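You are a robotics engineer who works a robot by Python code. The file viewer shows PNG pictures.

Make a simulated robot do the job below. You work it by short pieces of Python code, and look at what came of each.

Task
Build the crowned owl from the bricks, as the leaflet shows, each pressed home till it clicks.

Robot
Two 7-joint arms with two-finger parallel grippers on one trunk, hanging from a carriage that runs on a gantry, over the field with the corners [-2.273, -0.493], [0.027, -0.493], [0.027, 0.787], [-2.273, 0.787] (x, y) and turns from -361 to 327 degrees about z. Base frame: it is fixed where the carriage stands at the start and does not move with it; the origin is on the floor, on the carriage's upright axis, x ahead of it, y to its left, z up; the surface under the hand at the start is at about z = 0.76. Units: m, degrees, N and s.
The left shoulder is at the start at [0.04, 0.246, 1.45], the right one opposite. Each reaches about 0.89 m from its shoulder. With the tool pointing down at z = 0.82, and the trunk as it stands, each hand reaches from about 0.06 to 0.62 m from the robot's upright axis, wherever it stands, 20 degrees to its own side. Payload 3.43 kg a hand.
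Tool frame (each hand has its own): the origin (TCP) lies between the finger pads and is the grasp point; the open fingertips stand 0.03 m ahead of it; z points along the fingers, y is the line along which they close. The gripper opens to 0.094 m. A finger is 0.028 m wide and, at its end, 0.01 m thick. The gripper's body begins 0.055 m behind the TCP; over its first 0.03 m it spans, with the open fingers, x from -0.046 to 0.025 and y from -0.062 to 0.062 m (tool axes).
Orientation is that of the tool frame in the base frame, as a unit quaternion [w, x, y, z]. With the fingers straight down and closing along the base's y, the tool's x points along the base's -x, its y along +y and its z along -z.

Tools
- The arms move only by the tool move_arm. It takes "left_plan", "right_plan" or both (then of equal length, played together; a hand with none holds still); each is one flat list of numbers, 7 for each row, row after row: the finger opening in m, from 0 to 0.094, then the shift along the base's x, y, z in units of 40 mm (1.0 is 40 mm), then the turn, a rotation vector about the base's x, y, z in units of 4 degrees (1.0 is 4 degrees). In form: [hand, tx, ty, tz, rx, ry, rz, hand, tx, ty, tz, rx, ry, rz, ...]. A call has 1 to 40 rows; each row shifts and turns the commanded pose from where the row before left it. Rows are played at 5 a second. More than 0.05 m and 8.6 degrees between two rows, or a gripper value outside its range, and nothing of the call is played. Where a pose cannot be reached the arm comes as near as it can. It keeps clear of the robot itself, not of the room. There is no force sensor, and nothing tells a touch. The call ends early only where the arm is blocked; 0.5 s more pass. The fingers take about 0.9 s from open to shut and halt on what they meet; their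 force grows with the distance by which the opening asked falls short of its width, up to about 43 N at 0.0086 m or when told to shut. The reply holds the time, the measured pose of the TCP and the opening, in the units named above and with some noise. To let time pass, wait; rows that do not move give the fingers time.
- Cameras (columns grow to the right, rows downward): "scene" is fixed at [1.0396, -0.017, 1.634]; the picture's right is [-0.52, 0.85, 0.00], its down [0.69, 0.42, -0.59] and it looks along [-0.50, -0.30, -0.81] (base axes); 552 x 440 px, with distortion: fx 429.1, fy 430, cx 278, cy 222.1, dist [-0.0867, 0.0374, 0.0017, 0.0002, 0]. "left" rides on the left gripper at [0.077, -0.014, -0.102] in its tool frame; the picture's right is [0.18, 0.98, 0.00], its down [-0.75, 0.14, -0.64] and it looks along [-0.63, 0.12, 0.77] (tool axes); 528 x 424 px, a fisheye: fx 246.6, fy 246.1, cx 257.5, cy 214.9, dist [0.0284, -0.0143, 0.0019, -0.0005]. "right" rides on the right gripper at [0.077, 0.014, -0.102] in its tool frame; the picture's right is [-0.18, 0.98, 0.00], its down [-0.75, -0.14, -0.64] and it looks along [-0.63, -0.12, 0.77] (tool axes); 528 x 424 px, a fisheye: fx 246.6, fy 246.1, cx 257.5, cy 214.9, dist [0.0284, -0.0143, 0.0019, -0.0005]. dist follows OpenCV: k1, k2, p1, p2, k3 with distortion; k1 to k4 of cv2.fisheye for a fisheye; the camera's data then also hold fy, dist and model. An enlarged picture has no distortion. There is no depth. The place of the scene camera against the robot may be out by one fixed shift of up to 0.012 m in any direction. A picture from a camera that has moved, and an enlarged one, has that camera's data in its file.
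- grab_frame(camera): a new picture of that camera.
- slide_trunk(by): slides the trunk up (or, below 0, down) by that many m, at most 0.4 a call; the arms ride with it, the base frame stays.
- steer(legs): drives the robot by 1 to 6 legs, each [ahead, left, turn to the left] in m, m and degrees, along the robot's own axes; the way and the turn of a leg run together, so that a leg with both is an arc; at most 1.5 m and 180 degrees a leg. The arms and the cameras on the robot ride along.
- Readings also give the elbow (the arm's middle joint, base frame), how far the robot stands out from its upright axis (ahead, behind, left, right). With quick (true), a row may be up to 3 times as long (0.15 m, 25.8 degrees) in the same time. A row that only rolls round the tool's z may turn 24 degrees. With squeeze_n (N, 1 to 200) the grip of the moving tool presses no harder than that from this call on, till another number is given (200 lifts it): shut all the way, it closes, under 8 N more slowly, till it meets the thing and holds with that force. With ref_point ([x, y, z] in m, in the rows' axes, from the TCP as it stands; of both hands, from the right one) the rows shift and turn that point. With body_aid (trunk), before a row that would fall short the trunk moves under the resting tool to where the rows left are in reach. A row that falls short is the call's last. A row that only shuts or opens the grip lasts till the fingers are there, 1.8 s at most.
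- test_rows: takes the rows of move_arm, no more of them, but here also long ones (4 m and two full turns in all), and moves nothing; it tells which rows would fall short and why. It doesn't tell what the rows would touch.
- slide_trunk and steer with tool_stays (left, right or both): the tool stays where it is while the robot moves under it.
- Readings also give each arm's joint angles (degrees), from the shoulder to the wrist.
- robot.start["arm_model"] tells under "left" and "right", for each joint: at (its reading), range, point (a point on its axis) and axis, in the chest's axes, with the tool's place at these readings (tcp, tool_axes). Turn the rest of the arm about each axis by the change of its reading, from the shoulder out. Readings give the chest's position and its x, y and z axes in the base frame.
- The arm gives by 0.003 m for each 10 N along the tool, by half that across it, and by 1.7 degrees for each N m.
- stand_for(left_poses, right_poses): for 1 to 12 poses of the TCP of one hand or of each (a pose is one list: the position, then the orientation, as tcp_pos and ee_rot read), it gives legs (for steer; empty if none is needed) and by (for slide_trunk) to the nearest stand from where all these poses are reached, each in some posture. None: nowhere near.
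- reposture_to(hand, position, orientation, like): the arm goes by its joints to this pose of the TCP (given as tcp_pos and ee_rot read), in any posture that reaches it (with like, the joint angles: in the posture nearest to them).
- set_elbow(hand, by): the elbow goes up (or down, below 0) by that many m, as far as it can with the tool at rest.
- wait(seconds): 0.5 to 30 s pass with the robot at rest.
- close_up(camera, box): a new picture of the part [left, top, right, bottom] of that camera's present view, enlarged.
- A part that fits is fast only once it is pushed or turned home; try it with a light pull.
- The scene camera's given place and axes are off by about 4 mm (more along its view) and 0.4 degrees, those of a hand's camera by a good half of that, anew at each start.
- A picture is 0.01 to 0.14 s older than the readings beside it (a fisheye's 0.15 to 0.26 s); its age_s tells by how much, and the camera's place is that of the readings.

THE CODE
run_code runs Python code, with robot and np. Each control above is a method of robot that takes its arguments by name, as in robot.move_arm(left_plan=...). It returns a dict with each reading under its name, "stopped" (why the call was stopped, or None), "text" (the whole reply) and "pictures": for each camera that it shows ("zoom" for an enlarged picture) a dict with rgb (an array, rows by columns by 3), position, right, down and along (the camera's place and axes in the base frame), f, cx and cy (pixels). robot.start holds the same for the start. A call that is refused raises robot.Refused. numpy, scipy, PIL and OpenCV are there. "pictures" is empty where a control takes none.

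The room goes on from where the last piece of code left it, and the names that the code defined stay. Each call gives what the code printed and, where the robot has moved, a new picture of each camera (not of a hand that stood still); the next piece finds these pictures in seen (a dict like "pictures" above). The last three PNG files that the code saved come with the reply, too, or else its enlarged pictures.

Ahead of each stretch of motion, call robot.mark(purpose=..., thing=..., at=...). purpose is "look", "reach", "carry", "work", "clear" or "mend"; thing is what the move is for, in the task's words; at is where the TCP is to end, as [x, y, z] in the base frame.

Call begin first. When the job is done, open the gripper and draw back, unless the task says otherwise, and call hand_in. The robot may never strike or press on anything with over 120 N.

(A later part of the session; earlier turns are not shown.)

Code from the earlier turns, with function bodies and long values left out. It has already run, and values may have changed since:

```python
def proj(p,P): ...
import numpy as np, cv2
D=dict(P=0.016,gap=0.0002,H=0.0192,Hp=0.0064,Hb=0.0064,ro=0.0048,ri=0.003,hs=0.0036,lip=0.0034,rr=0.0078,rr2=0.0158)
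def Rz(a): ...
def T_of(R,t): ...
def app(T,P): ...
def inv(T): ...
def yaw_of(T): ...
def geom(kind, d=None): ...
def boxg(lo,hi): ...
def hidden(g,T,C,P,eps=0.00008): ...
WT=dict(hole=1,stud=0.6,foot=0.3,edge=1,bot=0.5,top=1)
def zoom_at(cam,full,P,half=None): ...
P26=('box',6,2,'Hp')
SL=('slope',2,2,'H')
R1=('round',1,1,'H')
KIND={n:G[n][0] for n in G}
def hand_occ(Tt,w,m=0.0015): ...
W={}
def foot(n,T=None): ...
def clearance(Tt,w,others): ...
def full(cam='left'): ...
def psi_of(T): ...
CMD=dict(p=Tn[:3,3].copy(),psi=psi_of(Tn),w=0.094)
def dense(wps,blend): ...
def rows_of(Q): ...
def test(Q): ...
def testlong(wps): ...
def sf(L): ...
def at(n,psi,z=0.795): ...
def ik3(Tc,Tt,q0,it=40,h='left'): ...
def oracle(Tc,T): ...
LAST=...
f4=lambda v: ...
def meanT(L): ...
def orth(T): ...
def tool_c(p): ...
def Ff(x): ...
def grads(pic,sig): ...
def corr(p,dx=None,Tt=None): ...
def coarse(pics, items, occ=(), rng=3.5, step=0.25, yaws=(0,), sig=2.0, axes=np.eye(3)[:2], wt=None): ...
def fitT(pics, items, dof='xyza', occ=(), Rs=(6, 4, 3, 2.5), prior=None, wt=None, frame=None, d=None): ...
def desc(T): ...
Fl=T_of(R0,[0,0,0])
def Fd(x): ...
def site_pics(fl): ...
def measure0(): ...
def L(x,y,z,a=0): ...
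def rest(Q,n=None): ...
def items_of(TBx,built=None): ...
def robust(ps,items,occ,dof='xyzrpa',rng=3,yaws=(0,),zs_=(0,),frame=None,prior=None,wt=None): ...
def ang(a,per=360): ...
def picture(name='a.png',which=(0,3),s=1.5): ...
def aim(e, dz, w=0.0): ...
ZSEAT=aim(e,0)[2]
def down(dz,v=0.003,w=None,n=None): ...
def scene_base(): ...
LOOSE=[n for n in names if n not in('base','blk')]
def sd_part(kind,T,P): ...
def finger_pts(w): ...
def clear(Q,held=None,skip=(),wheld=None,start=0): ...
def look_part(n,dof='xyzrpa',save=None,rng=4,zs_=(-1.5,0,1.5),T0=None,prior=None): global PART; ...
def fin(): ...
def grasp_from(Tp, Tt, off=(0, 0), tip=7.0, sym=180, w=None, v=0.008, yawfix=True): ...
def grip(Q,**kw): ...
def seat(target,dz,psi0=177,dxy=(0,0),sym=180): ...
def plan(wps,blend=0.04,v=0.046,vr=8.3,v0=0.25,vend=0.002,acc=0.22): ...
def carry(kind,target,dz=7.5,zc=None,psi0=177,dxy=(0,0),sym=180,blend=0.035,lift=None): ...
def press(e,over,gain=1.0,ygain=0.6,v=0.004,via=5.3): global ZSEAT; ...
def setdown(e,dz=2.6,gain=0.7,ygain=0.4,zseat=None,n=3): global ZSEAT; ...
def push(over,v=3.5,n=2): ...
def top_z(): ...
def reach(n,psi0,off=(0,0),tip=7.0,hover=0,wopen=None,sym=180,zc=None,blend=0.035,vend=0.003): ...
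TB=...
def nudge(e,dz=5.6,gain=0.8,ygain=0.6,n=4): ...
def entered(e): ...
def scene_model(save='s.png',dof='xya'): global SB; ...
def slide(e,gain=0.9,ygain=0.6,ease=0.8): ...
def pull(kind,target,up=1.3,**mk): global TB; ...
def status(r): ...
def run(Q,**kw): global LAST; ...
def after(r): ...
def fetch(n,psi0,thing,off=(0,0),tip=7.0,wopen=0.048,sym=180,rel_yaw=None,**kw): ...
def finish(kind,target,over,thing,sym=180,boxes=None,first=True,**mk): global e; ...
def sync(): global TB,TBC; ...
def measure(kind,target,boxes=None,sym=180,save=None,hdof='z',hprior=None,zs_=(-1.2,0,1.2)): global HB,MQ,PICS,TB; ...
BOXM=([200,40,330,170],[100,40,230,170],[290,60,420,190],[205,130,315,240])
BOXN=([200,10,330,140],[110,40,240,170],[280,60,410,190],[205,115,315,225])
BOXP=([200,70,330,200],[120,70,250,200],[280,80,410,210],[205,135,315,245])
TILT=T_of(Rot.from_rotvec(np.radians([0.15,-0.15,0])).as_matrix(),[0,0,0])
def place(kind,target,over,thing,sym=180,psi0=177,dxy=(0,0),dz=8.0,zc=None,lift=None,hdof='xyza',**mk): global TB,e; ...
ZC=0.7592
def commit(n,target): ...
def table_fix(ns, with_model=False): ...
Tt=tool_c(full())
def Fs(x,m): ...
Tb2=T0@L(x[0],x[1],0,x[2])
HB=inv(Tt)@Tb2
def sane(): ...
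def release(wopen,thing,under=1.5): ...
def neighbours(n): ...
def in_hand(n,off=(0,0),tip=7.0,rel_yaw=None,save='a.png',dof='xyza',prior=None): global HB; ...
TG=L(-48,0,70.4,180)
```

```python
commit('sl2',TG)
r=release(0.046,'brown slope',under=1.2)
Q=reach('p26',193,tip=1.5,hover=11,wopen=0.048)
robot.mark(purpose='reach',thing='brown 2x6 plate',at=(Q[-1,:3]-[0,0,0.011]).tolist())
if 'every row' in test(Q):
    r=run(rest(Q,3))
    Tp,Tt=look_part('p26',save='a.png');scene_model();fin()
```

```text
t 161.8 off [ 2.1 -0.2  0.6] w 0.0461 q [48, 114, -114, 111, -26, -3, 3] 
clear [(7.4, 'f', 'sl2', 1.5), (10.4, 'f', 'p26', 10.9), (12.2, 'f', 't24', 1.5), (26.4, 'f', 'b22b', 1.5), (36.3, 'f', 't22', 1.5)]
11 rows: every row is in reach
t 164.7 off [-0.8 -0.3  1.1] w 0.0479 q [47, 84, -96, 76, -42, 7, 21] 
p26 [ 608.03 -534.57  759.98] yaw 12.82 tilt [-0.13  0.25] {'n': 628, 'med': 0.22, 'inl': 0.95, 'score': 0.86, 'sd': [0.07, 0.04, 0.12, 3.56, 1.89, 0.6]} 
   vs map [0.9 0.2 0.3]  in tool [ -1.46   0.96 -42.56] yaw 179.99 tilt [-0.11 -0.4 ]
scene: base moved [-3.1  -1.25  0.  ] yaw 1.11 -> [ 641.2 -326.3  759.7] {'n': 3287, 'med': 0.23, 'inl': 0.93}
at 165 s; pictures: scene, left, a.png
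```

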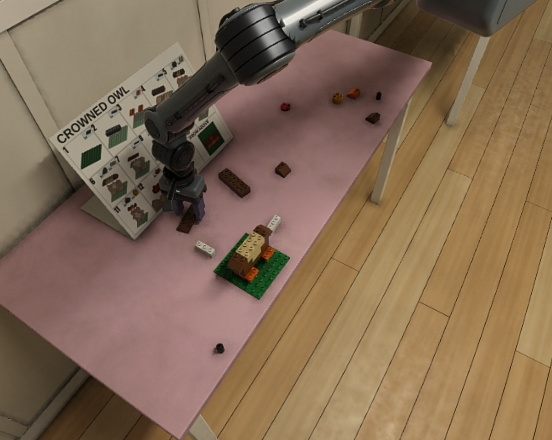

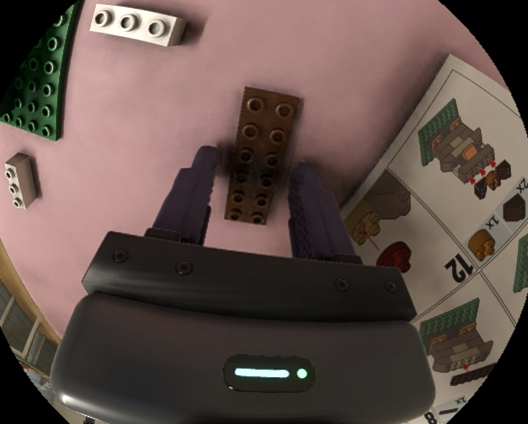

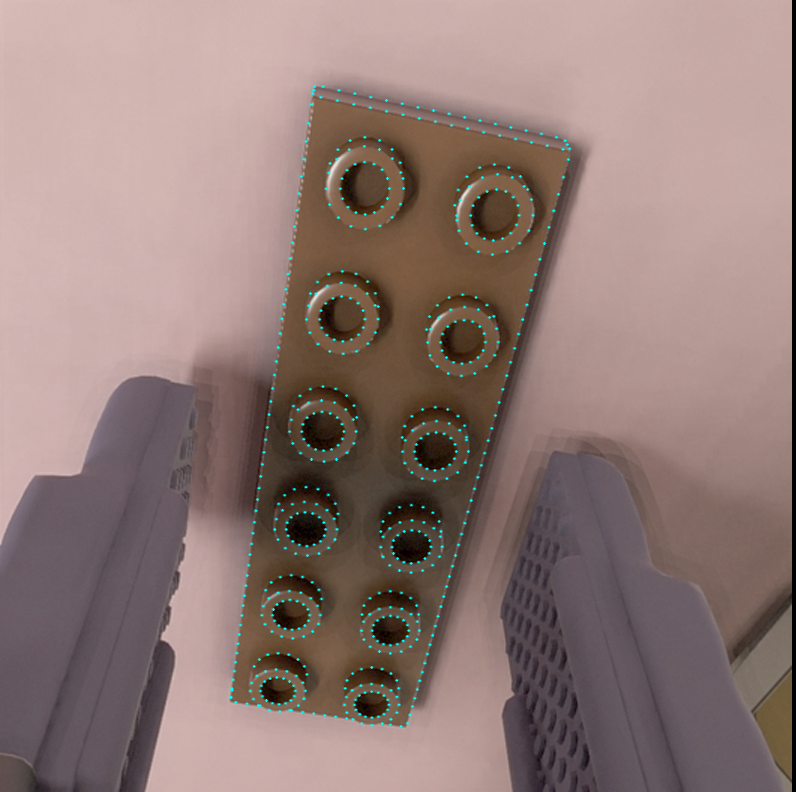

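```python
Q,_=grasp_from(Tp,Tt,tip=1.7)
r=grip(Q)
in_hand('p26',tip=1.7,save=None)
hz=-(Fl@HB)[2,3]*1e3-30;print('tips above underside',hz)
BOX=BOXM;TG=L(0,0,89.6)
if 0.5<hz<3.3: ok=place(P26,TG,11.5,'brown 2x6 plate')
fin()
```

```text
t 166.9 off [0.5 0.7 1.8] w 0.0307 q [46, 82, -96, 73, -40, 8, 21] 
p26 [ 607.4  -534.66  759.88] yaw 12.75 tilt [-0.03 -0.02] {'n': 573, 'med': 0.24, 'inl': 0.94, 'score': 0.85, 'sd': [0.04, 0.02, 0.07, 0.61]} 
   vs map [0.2 0.1 0.2]  in tool [  1.76  -0.09 -32.63] yaw 179.97 tilt [-0.15 -0.15]
   neighbours ['w1']
tips above underside 2.634889247588731
clear [(4.6, 'h', 'sl1', 11.0), (4.6, 'h', 't24', 11.0), (4.7, 'h', 'sl2', 11.0), (6.7, 'f', 't24', 11.0), (19.6, 'f', 'sl1', 11.0)]
11 rows: every row is in reach
t 170.0 off [0.9 0.1 0.9] w 0.0307 q [49, 118, -111, 105, -30, 4, -2] 
   held [  1.72  -0.08 -32.53] yaw 179.96 tilt [-0.15 -0.15] [[-0.04, 0.01, 0.11, -0.29], 712, 0.31, 0.88] | base [ 641.26 -325.7   759.13] yaw -1.84 tilt [0.09 0.16] [3265, 0.33, 0.87, 0.81]
ERR xyz [ 0.45 -0.08  8.42] yaw 0.15 tilt [-0.16 -0.04] cmd [ 642.97 -326.41  889.43]
t 171.1 off [0.5 0.2 0.8] w 0.0307 q [49, 117, -112, 105, -30, 4, -2] 
   held [  1.72  -0.08 -32.53] yaw 179.96 tilt [-0.15 -0.15] [[0.0], 710, 0.3, 0.89] | base [ 642.68 -325.03  759.74] yaw -1.74 tilt [0.01 0.09] [3263, 0.32, 0.86, 0.83]
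ERR xyz [-0.02  0.8   6.42] yaw 0.15 tilt [-0.15 -0.03] cmd [ 642.61 -326.34  886.91]
t 172.6 off [0.4 0.6 2.2] w 0.0307 q [49, 117, -112, 105, -29, 4, -2] 
   held [  1.72  -0.08 -32.53] yaw 179.96 tilt [-0.15 -0.15] [[0.0], 709, 0.33, 0.88] | base [ 642.68 -325.8   759.56] yaw -1.89 tilt [0.11 0.21] [3240, 0.32, 0.86, 0.81]
ERR xyz [-0.45  0.35  4.23] yaw -0.33 tilt [-0.09 -0.08] cmd [ 642.6  -326.95  883.1 ]
t 174.1 off [1.1 0.2 3.1] w 0.0307 q [49, 117, -112, 104, -29, 4, -2] 
   held [  1.72  -0.08 -32.52] yaw 179.96 tilt [-0.15 -0.15] [[0.0], 714, 0.31, 0.87] | base [ 641.6  -326.84  759.15] yaw -1.77 tilt [0.17 0.05] [3218, 0.33, 0.86, 0.82]
ERR xyz [0.23 0.02 3.67] yaw 0.03 tilt [ 0.03 -0.05] cmd [ 643.   -327.27  883.1 ]
t 175.8 off [ 1.4 -1.6 11.2] w 0.0307 q [49, 116, -112, 104, -29, 5, -1] 
   held [  1.72  -0.08 -32.44] yaw 179.96 tilt [-0.15 -0.15] [[0.08], 708, 0.4, 0.86] | base [ 641.41 -326.69  758.22] yaw -1.75 tilt [0.15 0.09] [3123, 0.31, 0.86, 0.83]
ERR xyz [ 0.24 -0.04  0.14] yaw 0.06 tilt [ 0.2  -0.17] cmd [ 643.   -327.27  869.  ]
SEATED
at 176 s; pictures: scene, left, a.png
```

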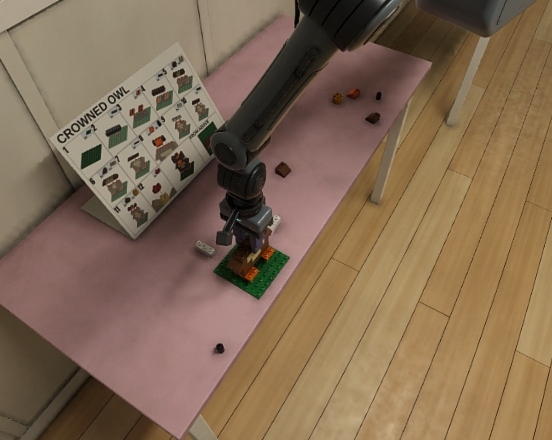

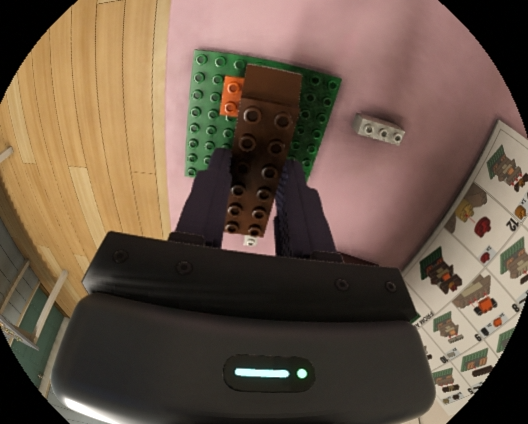

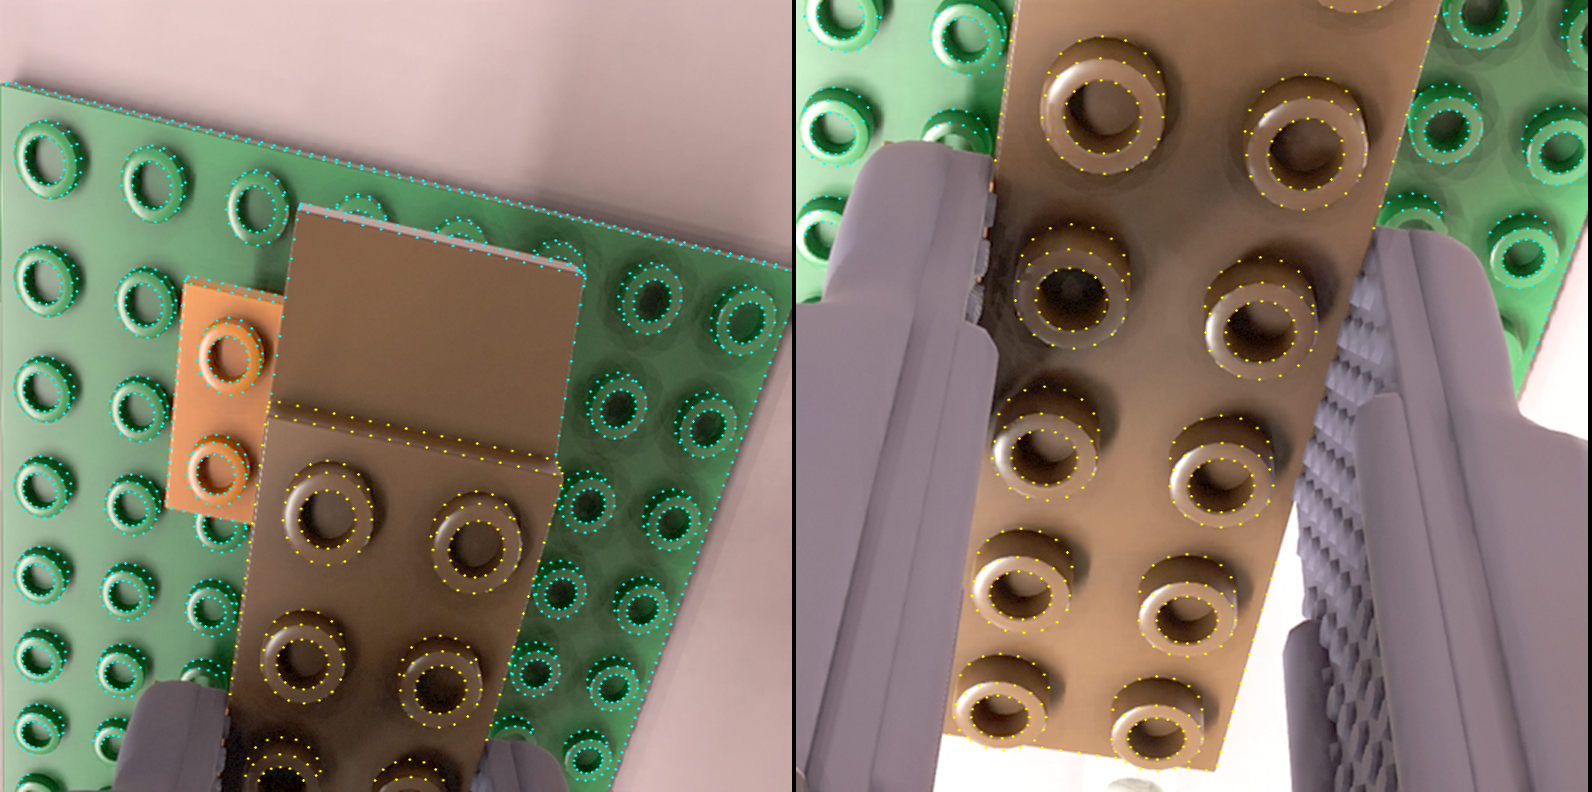

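```python
e=pull(P26,TG,up=1.8)
if abs(e[2])<0.35:
    commit('p26',TG)
    r=release(0.046,'brown 2x6 plate',under=0.8)
    fetch('osl',90,'orange slope',off=(-5.5,0),tip=7.5,rel_yaw=180,wopen=0.046)
fin()
```

```text
t 177.1 off [-0.8  1.6  1.1] w 0.0307 q [49, 116, -112, 104, -28, 4, -1] 
   held [  1.72  -0.08 -32.44] yaw 179.96 tilt [-0.15 -0.15] [[0.09], 706, 0.36, 0.88] | base [ 641.97 -324.33  758.59] yaw -1.65 tilt [-0.21  0.14] [3104, 0.29, 0.87, 0.81]
ERR xyz [0.21 0.01 0.19] yaw 0.05 tilt [ 0.19 -0.14] cmd [ 643.   -327.27  882.3 ]
pull: model rose about 0.4 mm, gap 0.19
t 178.2 off [1.9 2.5 0.5] w 0.0456 q [49, 116, -112, 104, -28, 5, -1] 
clear [(7.3, 'f', 'osl', 20.9), (13.6, 'f', 'yel', 20.9), (16.3, 'f', 'p26', 1.5), (22.4, 'f', 't24', 1.5), (25.9, 'f', 'sl2', 1.5)]
21 rows: every row is in reach
t 184.0 off [ 1.7  1.6 -0.7] w 0.03 q [70, 3, -119, 98, -63, -24, 18] 
osl [ -46.23 -394.32  759.47] yaw -90.19 tilt [-0.09 -0.01] {'n': 158, 'med': 0.47, 'inl': 0.76, 'score': 0.88, 'sd': [0.09, 0.03, 0.14, 1.84]} 
   vs map [ 2.7  1.6 -0.2]  in tool [ -6.39  -0.05 -37.1 ] yaw 179.84 tilt [-0.15 -0.15]
   neighbours ['yel']
scene: base moved [-2.99 -0.49  0.  ] yaw 1.28 -> [ 641.3 -325.5  759.7] {'n': 3295, 'med': 0.24, 'inl': 0.94}
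at 184 s; pictures: scene, left, a.png
```

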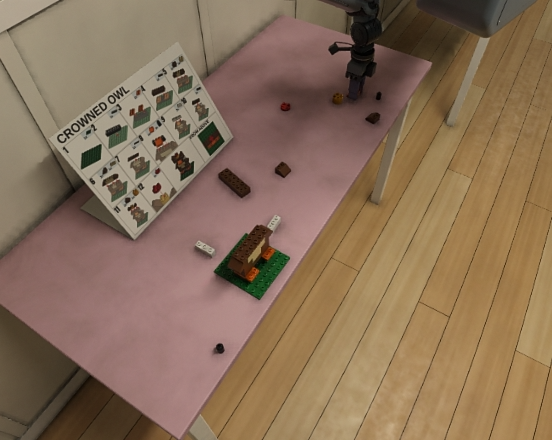

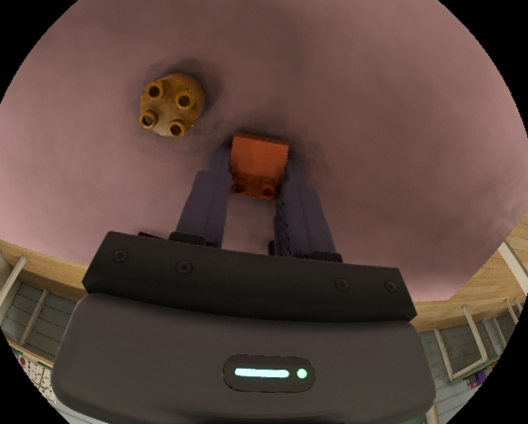

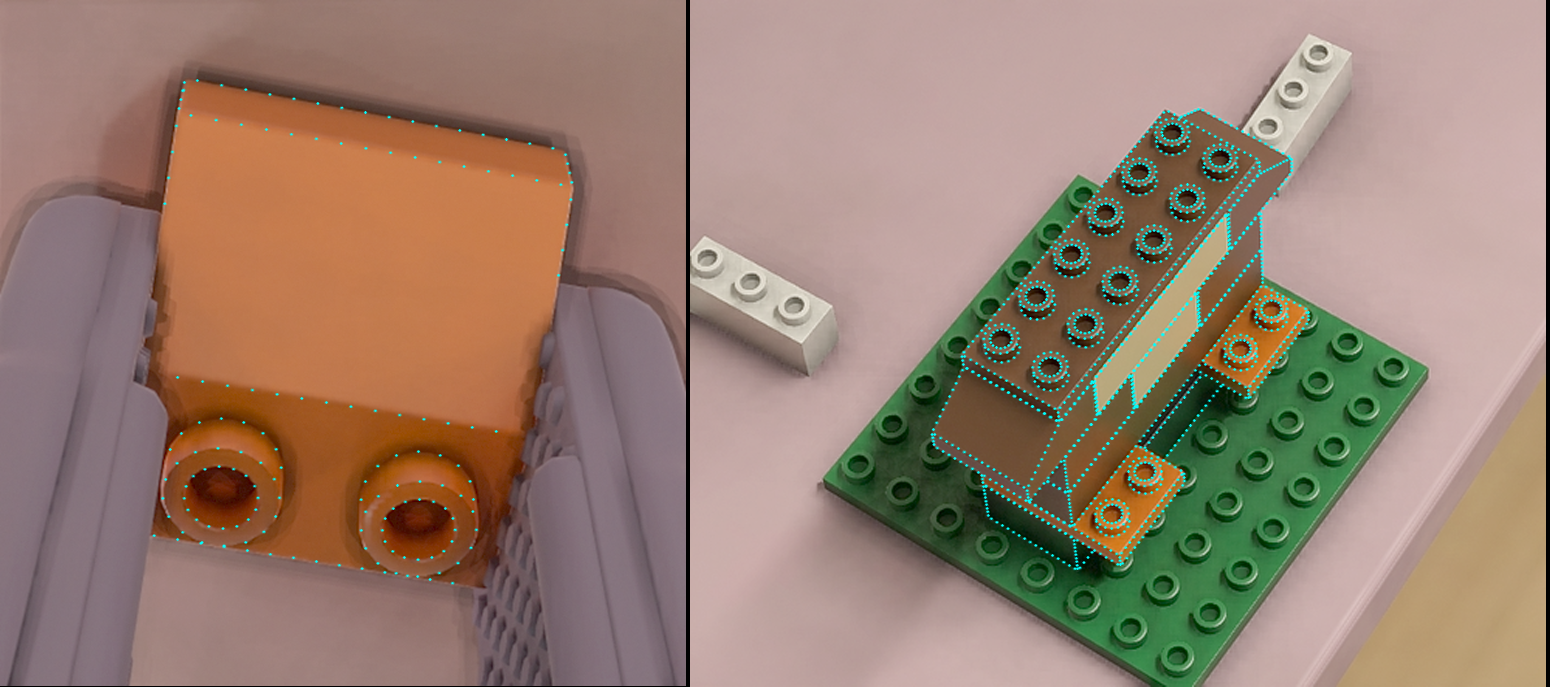

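```python
BOX=([200,50,330,180],[105,50,235,180],[290,70,420,200],[205,125,315,235]);TG=L(0,16,96.0,90)
ok=place(SL,TG,6.0,'orange slope',sym=360,psi0=268,hdof='z',dz=8.5);fin()
```

```text
clear [(5.0, 'h', 'p26', 28.0), (10.8, 'h', 't24', 28.0), (11.1, 'f', 'p26', 28.0), (17.5, 'f', 't24', 28.0), (18.0, 'f', 'yel', 0.0)]
28 rows: left hand would fall short: row 13, 19, 20, 21, 22, 23 (row 13: joint 4 at its end (1 is at the shoulder); short by 0.017 m and 4.0 degrees; another posture of the arm reaches the last pose; with body_aid the robot looks for a place from which the rows are in reach)
at 184 s; pictures: scene
```

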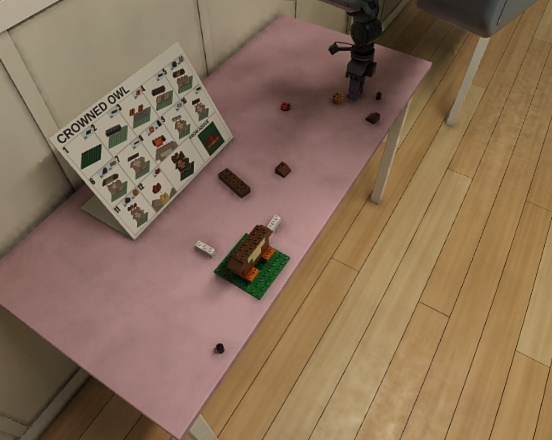

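```python
def plan_bow(p_up,p_over,p_end,zc_at='end',blend=0.04,**kw):
    # passes x=0.30 low and out from the shoulder
    a,b=np.array(p_up),np.array(p_over);wps=[a]
    if (a[0]-0.32)*(b[0]-0.32)<0 and min(abs(a[0]-0.32),abs(b[0]-0.32))>0.08:
        t=(0.32-a[0])/(b[0]-a[0]);m=a+(b-a)*t;m[1]=min(m[1],-0.42);m[2]=min(m[2],0.90);wps.append(m)
        return plan(wps+[b,p_end],blend=[blend,0.2,blend],**kw)
    return plan(wps+[b,p_end],blend=blend,**kw)
def carry(kind,target,dz=7.5,zc=None,psi0=177,dxy=(0,0),sym=180,blend=0.035,lift=None):
    q=seat(target,dz,psi0,dxy,sym);top=top_z();hz=-(Fl@HB)[2,3]
    zc=zc or max(top+hz+0.025,q[2]+0.03,0.85)
    Q=plan_bow(np.r_[CMD['p'][:2],lift or min(zc,0.86),CMD['psi'],0],np.r_[q[:2],zc,q[3],0],q,blend=blend)
    clear(Q,held=kind);return Q
def reach(n,psi0,off=(0,0),tip=7.0,hover=0,wopen=None,sym=180,zc=None,blend=0.035,vend=0.003,zlow=0.86):
    psi=psi0+ang(yaw_of(W[n])-psi0,sym) if sym else psi0
    c=W[n][:3,3]-Rz(psi)@np.r_[off,0]/1e3;z=ZC+0.03+(tip+hover)/1e3
    w=wopen or LAST['left_grip_width'];zc=zc or max(top_z()+0.03+0.025,0.85)
    Q=plan_bow(np.r_[CMD['p'][:2],zc,CMD['psi'],CMD['w']],[c[0],c[1],min(zc,zlow),psi,w],[c[0],c[1],z,psi,w],blend=blend,vend=vend)
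    clear(Q,start=1.5);return Q
sync();Q=carry(SL,TG,dz=8.5,psi0=268,sym=360);print(Q[:,:4].round(3));test(Q)
```

```text
clear [(5.0, 'h', 'p26', 28.0), (10.8, 'h', 't24', 28.0), (11.1, 'f', 'p26', 28.0), (17.5, 'f', 't24', 28.0), (18.0, 'f', 'yel', 0.0)]
[[ -0.049  -0.39    0.812  89.711]
 [ -0.047  -0.391   0.841  90.311]
 [ -0.02   -0.393   0.863  97.23 ]
 [  0.011  -0.395   0.866 105.284]
 [  0.042  -0.398   0.869 113.338]
 [  0.073  -0.4     0.873 121.393]
 [  0.105  -0.403   0.876 129.447]
 [  0.136  -0.405   0.879 137.501]
 [  0.167  -0.407   0.882 145.555]
 [  0.198  -0.408   0.885 153.609]
 [  0.229  -0.408   0.888 161.663]
 [  0.26   -0.407   0.892 169.717]
 [  0.291  -0.405   0.895 177.771]
 [  0.322  -0.402   0.898 185.825]
 [  0.353  -0.398   0.901 193.879]
 [  0.385  -0.393   0.904 201.933]
 [  0.416  -0.386   0.908 209.988]
 [  0.447  -0.378   0.911 218.042]
 [  0.478  -0.369   0.914 226.096]
 [  0.509  -0.359   0.917 234.15 ]
 [  0.54   -0.349   0.92  242.204]
 [  0.571  -0.339   0.924 250.258]
 [  0.6    -0.329   0.927 257.802]
 [  0.623  -0.322   0.927 263.673]
 [  0.638  -0.317   0.919 267.443]
 [  0.641  -0.316   0.909 268.401]
 [  0.642  -0.316   0.904 268.504]
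 [  0.642  -0.316   0.901 268.504]]
28 rows: every row is in reach
at 184 s; pictures: scene
```

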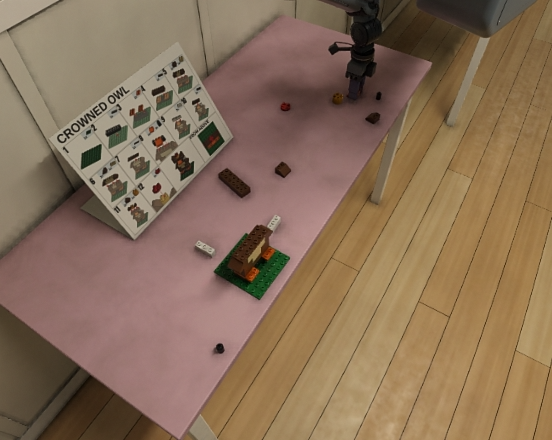

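```python
ok=place(SL,TG,6.0,'orange slope',sym=360,psi0=268,hdof='z',dz=8.5);fin()
```

```text
clear [(5.0, 'h', 'p26', 28.0), (10.8, 'h', 't24', 28.0), (11.1, 'f', 'p26', 28.0), (17.5, 'f', 't24', 28.0), (18.0, 'f', 'yel', 0.0)]
28 rows: every row is in reach
t 190.9 off [0.8 0.3 0.9] w 0.03 q [81, 129, -119, 105, -54, -3, 76] 
   held [ -6.39  -0.05 -37.22] yaw 179.84 tilt [-0.15 -0.15] [[-0.12], 199, 0.55, 0.73] | base [ 643.04 -326.2   759.09] yaw -1.65 tilt [-0.19  0.05] [3508, 0.27, 0.9, 0.82]
ERR xyz [0.01 2.03 8.71] yaw -0.08 tilt [0.07 0.11] cmd [ 641.67 -315.9   900.8 ]
t 191.9 off [ 3.1  2.2 -0.7] w 0.03 q [81, 128, -119, 104, -54, -3, 76] 
   held [ -6.39  -0.05 -37.22] yaw 179.84 tilt [-0.15 -0.15] [[-0.12], 198, 0.57, 0.71] | base [ 642.71 -325.91  759.06] yaw -1.60 tilt [-0.04 -0.02] [3479, 0.29, 0.9, 0.83]
ERR xyz [0.8  0.38 5.48] yaw -0.06 tilt [-0.11  0.14] cmd [ 641.62 -317.52  897.99]
t 193.4 off [2.1 0.3 1.8] w 0.03 q [81, 128, -119, 104, -54, -3, 76] 
   held [ -6.39  -0.05 -37.23] yaw 179.84 tilt [-0.15 -0.15] [[-0.13], 198, 0.54, 0.77] | base [ 642.11 -325.91  758.91] yaw -1.66 tilt [0.09 0.01] [3558, 0.28, 0.9, 0.84]
ERR xyz [-0.6  -1.56  4.31] yaw -0.05 tilt [-0.05  0.13] cmd [ 641.02 -317.79  895.11]
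t 194.9 off [ 0.3  0.8 -0.1] w 0.03 q [81, 128, -120, 104, -53, -3, 76] 
   held [ -6.39  -0.05 -37.24] yaw 179.84 tilt [-0.15 -0.15] [[-0.14], 198, 0.54, 0.77] | base [ 642.31 -324.31  759.64] yaw -1.70 tilt [ 0.04 -0.07] [3460, 0.28, 0.9, 0.83]
ERR xyz [0.01 0.09 3.52] yaw -0.05 tilt [-0.07  0.17] cmd [ 641.6  -316.41  895.11]
t 196.2 off [ 1.6 -0.1  6.8] w 0.03 q [81, 128, -120, 104, -53, -3, 76] 
   held [ -6.39  -0.05 -37.25] yaw 179.84 tilt [-0.15 -0.15] [[-0.15], 198, 0.62, 0.75] | base [ 642.42 -325.93  759.17] yaw -1.73 tilt [ 0.08 -0.05] [3450, 0.27, 0.91, 0.84]
ERR xyz [0.04 0.07 0.16] yaw -0.06 tilt [0.   0.15] cmd [ 641.6  -316.41  886.51]
SEATED
at 196 s; pictures: scene, left, a.png
```

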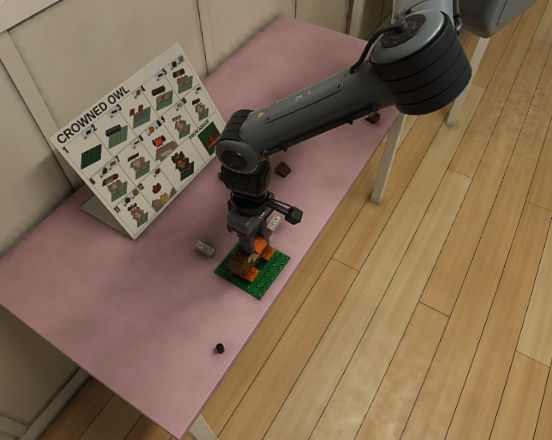

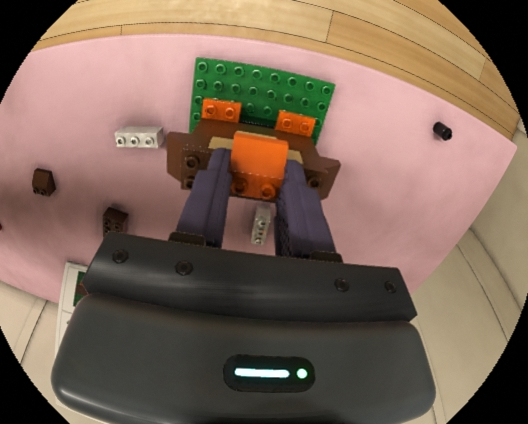

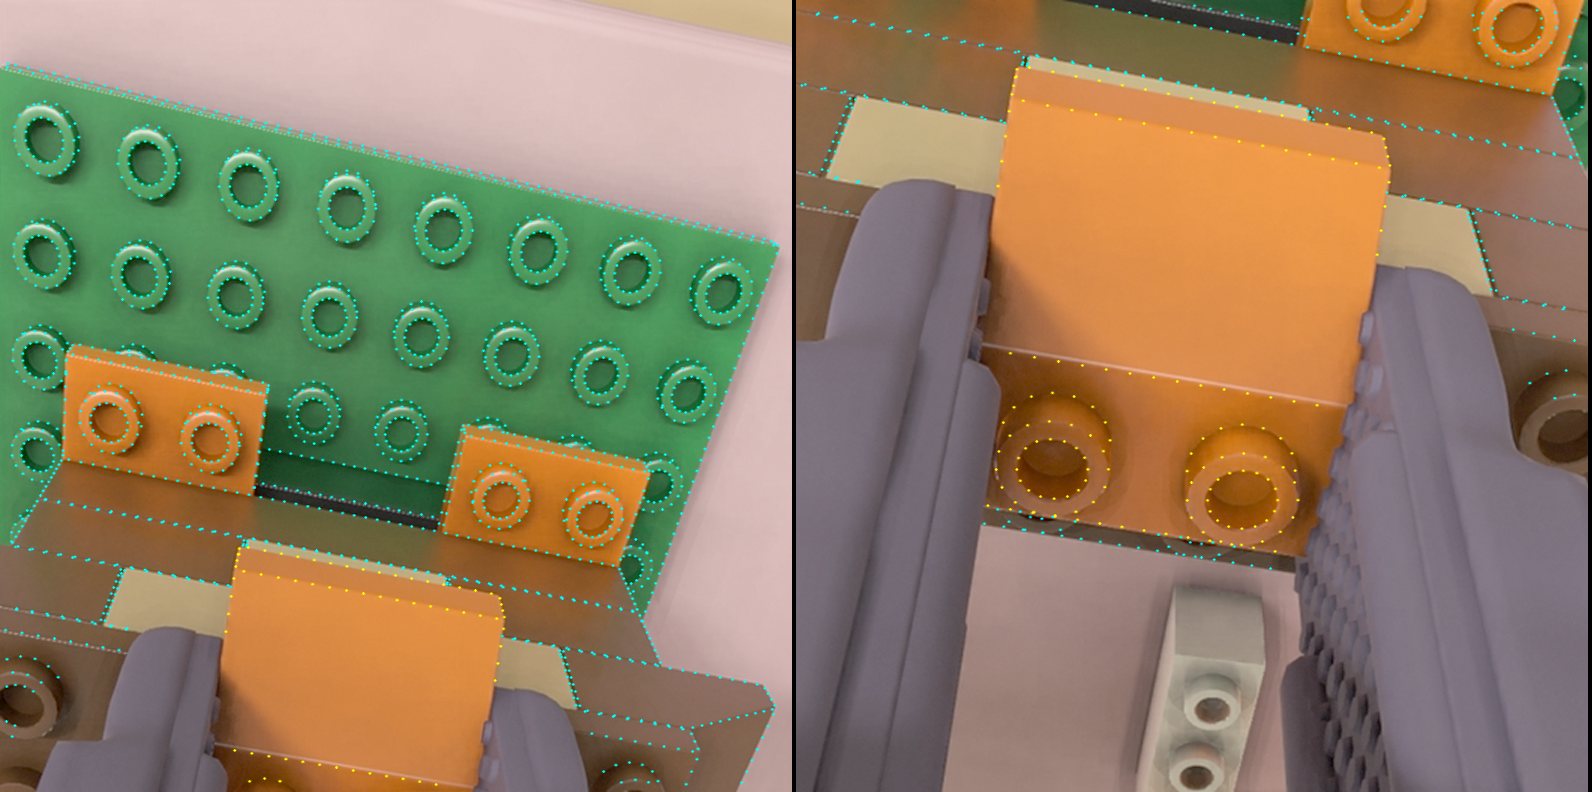

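```python
commit('osl',TG)
r=release(0.042,'orange slope',under=1.0)
Q=reach('r1a',268,off=(8.5,0),tip=7.5,hover=14,wopen=0.032,sym=None)
robot.mark(purpose='reach',thing='black round brick',at=(Q[-1,:3]-[0,0,0.014]).tolist())
if 'every row' in test(Q):
    r=run(rest(Q,3))
    Tp,Tt=look_part('r1a',dof='xyz',save='a.png',prior=[5,5,0.3]);scene_model();fin()
```

```text
t 197.3 off [-0.1  1.2  0.9] w 0.0424 q [81, 128, -120, 104, -53, -3, 76] 
clear [(6.8, 'f', 'osl', 1.5), (8.7, 'f', 'r1a', 10.9), (18.0, 'f', 'p26', 3.7), (23.9, 'f', 'sl1', 3.7), (28.2, 'f', 't24', 3.5)]
11 rows: every row is in reach
t 203.6 off [0.2 1.3 1.2] w 0.0324 q [-25, 80, -88, 40, 29, 37, 120] 
r1a [ 845.41 -271.14  759.63] yaw -10.22 tilt [0. 0.] {'n': 114, 'med': 0.36, 'inl': 0.75, 'score': 0.87, 'sd': [0.05, 0.14, 0.23]} 
   vs map [ 2.1 -0.4 -0.1]  in tool [  9.88   0.21 -52.04] yaw 81.47 tilt [ 0.18 -0.  ]
scene: base moved [-4.67  0.37  0.  ] yaw 1.25 -> [ 639.6 -324.6  759.7] {'n': 1433, 'med': 0.3, 'inl': 0.8}
at 204 s; pictures: scene, left, a.png
```

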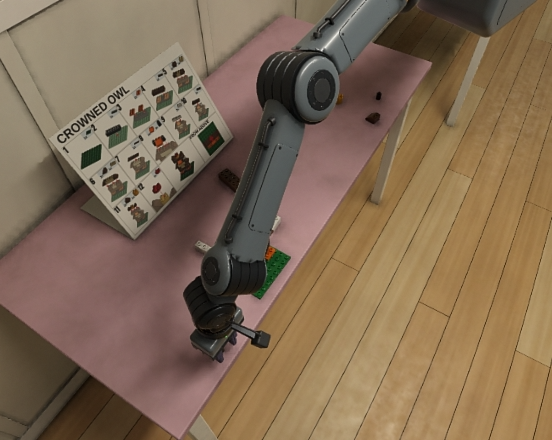

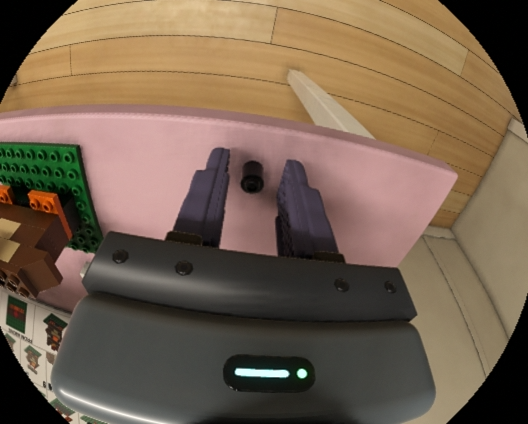

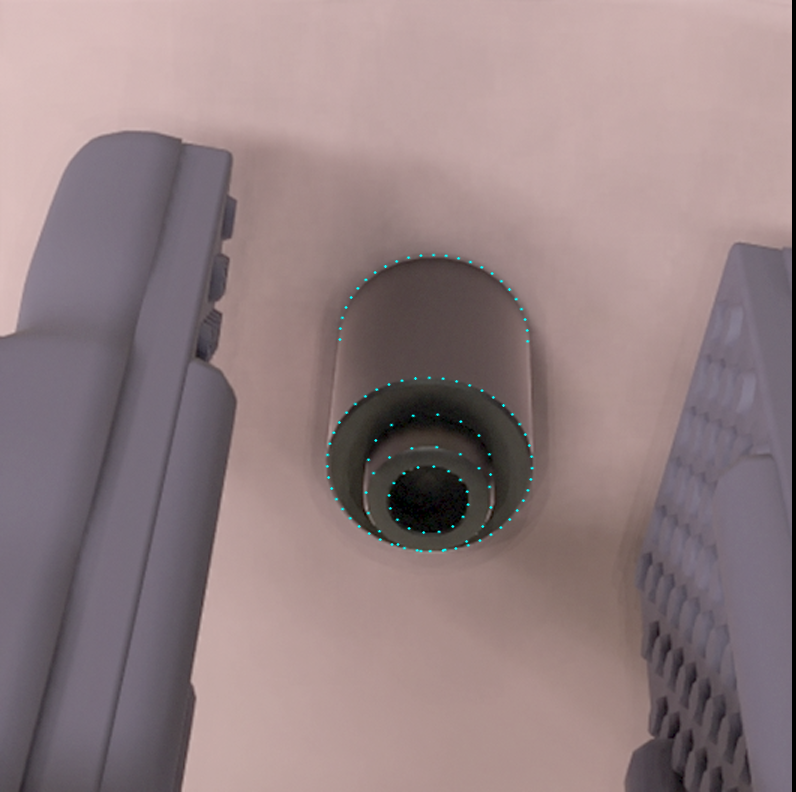

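```python
Q,_=grasp_from(Tp,Tt,off=(8.7,0),tip=7.5,yawfix=False)
r=grip(Q)
def model_plane():
    fl=full();Tt=tool_c(fl);occ=hand_occ(Tt,LAST['left_grip_width'],0.003)+[(boxg((-0.05,-0.075,-0.16),(0.03,0.075,-0.05)),Tt)];sync()
    ps=[corr(zoom_at('left',corr(fl),app(TB,c),half=50)) for c in([0.04,0.045,0.006],[0.04,0.016,0.06])]
    G,i=robust(ps,items_of(TB),occ,'xyzrpa',rng=4.5,zs_=(-1.5,0,1.5),prior=[5,5,3,3,3,20]);T=G@TB
    n=T[:3,2];z=T[2,3]-(n[:2]@(Tt[:2,3]-T[:2,3]))/n[2];print('model',desc(T),i,'table under tool',(z-Tt[2,3])*1e3);return z-Tt[2,3],T
hz,Tm=model_plane()
Tt=tool_c(full())
for dof,z0,pr in(('xyz',hz,[5,5,3]),('xy',hz,[5,5])):
    T,Tt=look_part('r1a',dof=dof,save='a.png',T0=Tt@Fl@L(8.7,0,z0*1e3)@TILT,prior=pr,zs_=(0,))
fin()
```

```text
t 205.4 off [-0.3  1.3  1. ] w 0.0142 q [-23, 77, -87, 35, 27, 39, 119] 
model [ 640.29 -325.99  759.03] yaw -1.62 tilt [-0.1   0.12] {'x': [0.24, 0.1, 0.2, -1.97, -1.77, 0.56], 'n': 1949, 'med': 0.37, 'inl': 0.91, 'sd': [0.12, 0.07, 0.08, 0.86, 0.53, 0.45], 'score': 0.86} table under tool -38.090144838610065
r1a [ 842.93 -272.29  759.76] yaw -90.79 tilt [-0.08  0.42] {'n': 54, 'med': 0.41, 'inl': 0.78, 'score': 0.77, 'sd': [0.32, 0.08, 0.47]} 
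   vs map [-0.4 -1.5  0.1]  in tool [  8.86  -0.19 -37.63] yaw 1.00 tilt [-0.15 -0.16]
r1a [ 843.   -272.6   759.29] yaw -90.79 tilt [-0.08  0.42] {'n': 52, 'med': 0.32, 'inl': 0.79, 'score': 0.77, 'sd': [0.03, 0.04]} 
   vs map [-0.3 -1.9 -0.4]  in tool [  9.17  -0.11 -38.09] yaw 1.00 tilt [-0.15 -0.16]
at 205 s; pictures: scene, left, a.png
```

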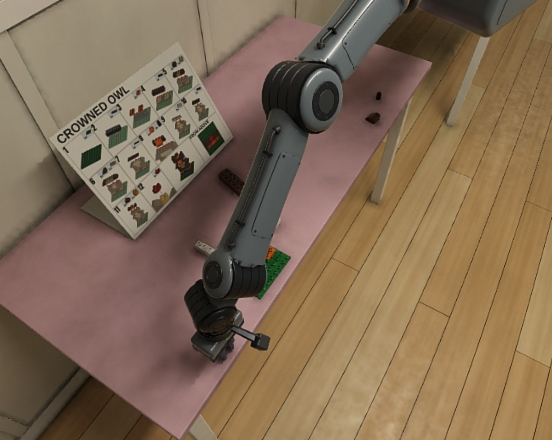

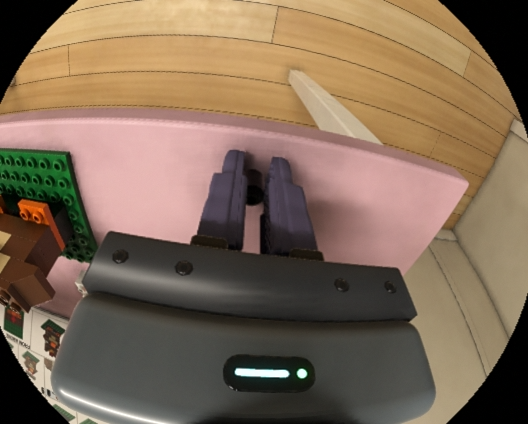

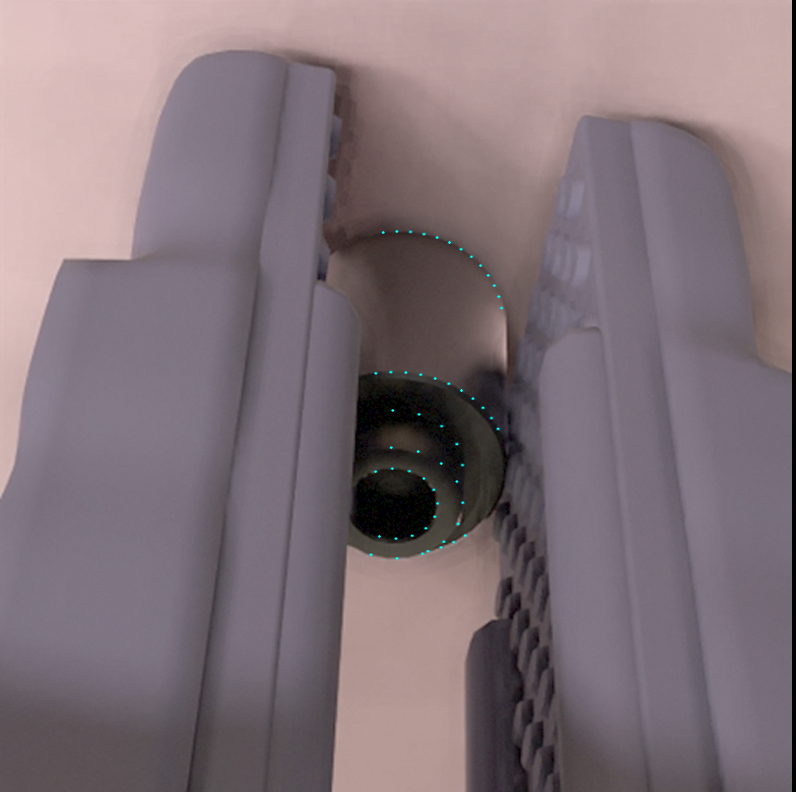

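```python
HB=inv(Fl)@L(9.08,-0.13,-37.95)@TILT;LOOSE.remove('r1a')
BOX=([200,55,330,185],[120,55,250,185],[275,70,405,200],[210,135,305,230]);TG=L(24,8,96.0,0)
ok=place(R1,TG,5.0,'black round brick',sym=180,psi0=177,hdof='z',dz=8.5,dxy=(3.3,0));fin()
```

```text
clear [(3.9, 'h', 'osl', 15.8), (4.0, 'h', 'p26', 17.0), (6.6, 'f', 'osl', 16.0), (10.4, 'h', 'sl1', 17.0), (10.4, 'h', 't24', 17.0)]
17 rows: every row is in reach
t 209.7 off [ 1.1 -0.1  0.9] w 0.0142 q [-46, 118, -70, 100, 28, 10, 28] 
   held [  9.08  -0.13 -37.84] yaw -0.00 tilt [-0.15 -0.15] [[0.11], 38, 0.55, 0.76] | base [ 640.4  -325.28  759.16] yaw -1.62 tilt [0.03 0.04] [3670, 0.33, 0.83, 0.81]
ERR xyz [2.25 1.03 8.48] yaw 0.07 tilt [ 0.37 -0.02] cmd [ 676.24 -317.85  901.65]
t 210.8 off [0.9 0.9 0.5] w 0.0142 q [-46, 118, -69, 100, 28, 10, 28] 
   held [  9.08  -0.13 -37.81] yaw -0.00 tilt [-0.15 -0.15] [[0.14], 40, 0.53, 0.78] | base [ 639.34 -325.15  758.52] yaw -1.56 tilt [0.14 0.16] [3718, 0.35, 0.84, 0.82]
ERR xyz [ 1.04 -0.06  6.98] yaw 0.07 tilt [ 0.37 -0.02] cmd [ 674.42 -318.64  899.07]
t 212.3 off [1.9 0.2 1.9] w 0.0142 q [-46, 118, -69, 101, 28, 9, 28] 
   held [  9.08  -0.13 -37.86] yaw -0.00 tilt [-0.15 -0.15] [[0.09], 37, 0.53, 0.86] | base [ 640.67 -324.64  759.22] yaw -1.73 tilt [0.24 0.15] [3633, 0.36, 0.83, 0.81]
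ERR xyz [ 1.12 -0.1   3.97] yaw 0.04 tilt [-0.17  0.15] cmd [ 673.64 -318.58  894.69]
t 213.8 off [1.1 1.6 2.4] w 0.0142 q [-46, 118, -69, 101, 27, 9, 28] 
   held [  9.08  -0.13 -37.82] yaw -0.00 tilt [-0.15 -0.15] [[0.13], 39, 0.58, 0.79] | base [ 639.54 -323.73  759.38] yaw -1.65 tilt [0.13 0.01] [3613, 0.35, 0.82, 0.81]
ERR xyz [0.07 0.79 3.96] yaw 0.05 tilt [-0.32  0.16] cmd [ 672.63 -318.46  894.69]
t 215.3 off [0.8 2.4 2.3] w 0.0142 q [-46, 118, -69, 101, 27, 9, 28] 
   held [  9.08  -0.13 -37.84] yaw -0.00 tilt [-0.15 -0.15] [[0.11], 39, 0.48, 0.82] | base [ 641.6  -324.37  759.61] yaw -1.72 tilt [0.16 0.07] [3656, 0.35, 0.83, 0.81]
ERR xyz [-0.53  0.97  3.89] yaw 0.05 tilt [-0.03  0.04] cmd [ 672.55 -319.18  894.69]
NOT ENTERED
at 215 s; pictures: scene, left, a.png
```

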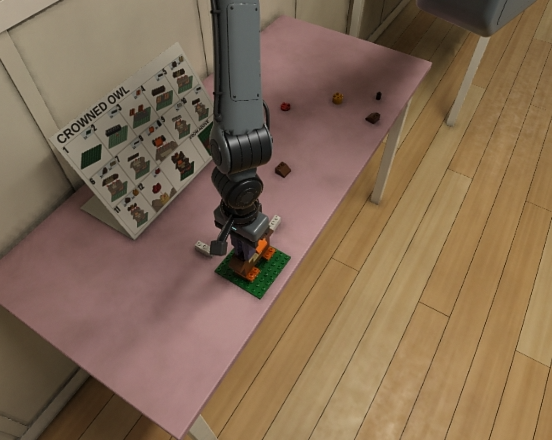

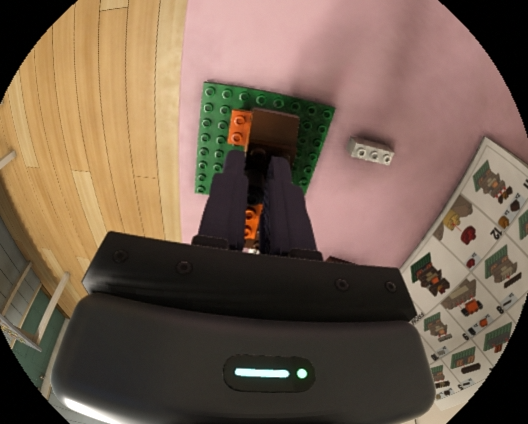

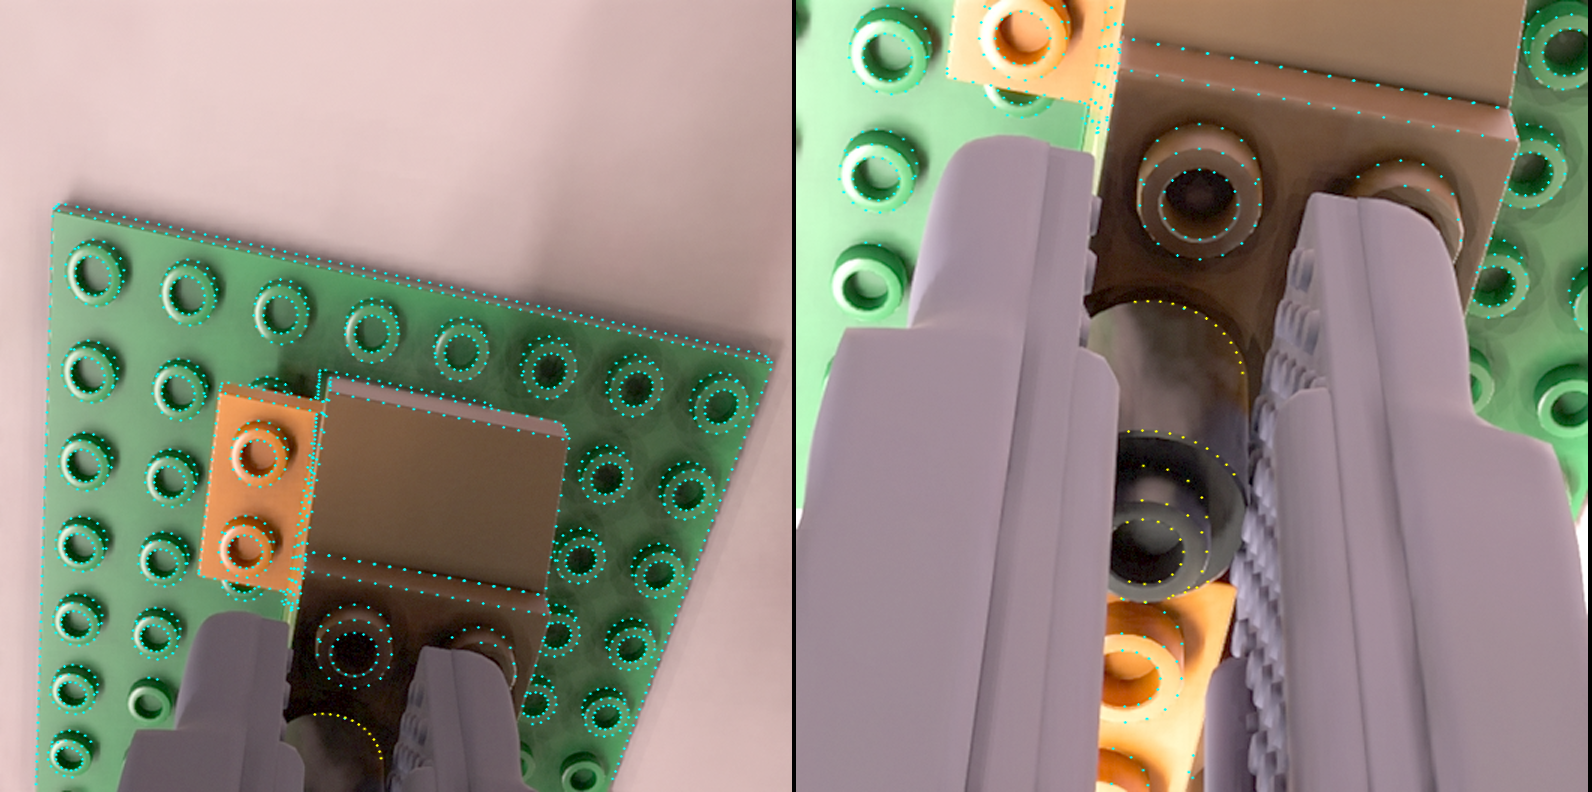

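```python
e=e+[0.2,0,0,0]
r=slide(e,gain=0.8,ease=1.2)
e=measure(R1,TG,zs_=(-1,0.5),save='a.png');fin()
```

```text
t 216.8 off [1.1 0.2 0.8] w 0.0142 q [-46, 118, -68, 100, 27, 9, 28] 
   held [  9.08  -0.13 -37.87] yaw -0.00 tilt [-0.15 -0.15] [[0.08], 39, 0.52, 0.82] | base [ 640.59 -326.78  758.74] yaw -1.88 tilt [0.08 0.11] [3626, 0.35, 0.84, 0.8]
ERR xyz [-0.22  0.12  2.34] yaw 0.31 tilt [-0.12  0.02] cmd [ 672.79 -319.96  894.69]
at 217 s; pictures: scene, a.png
```

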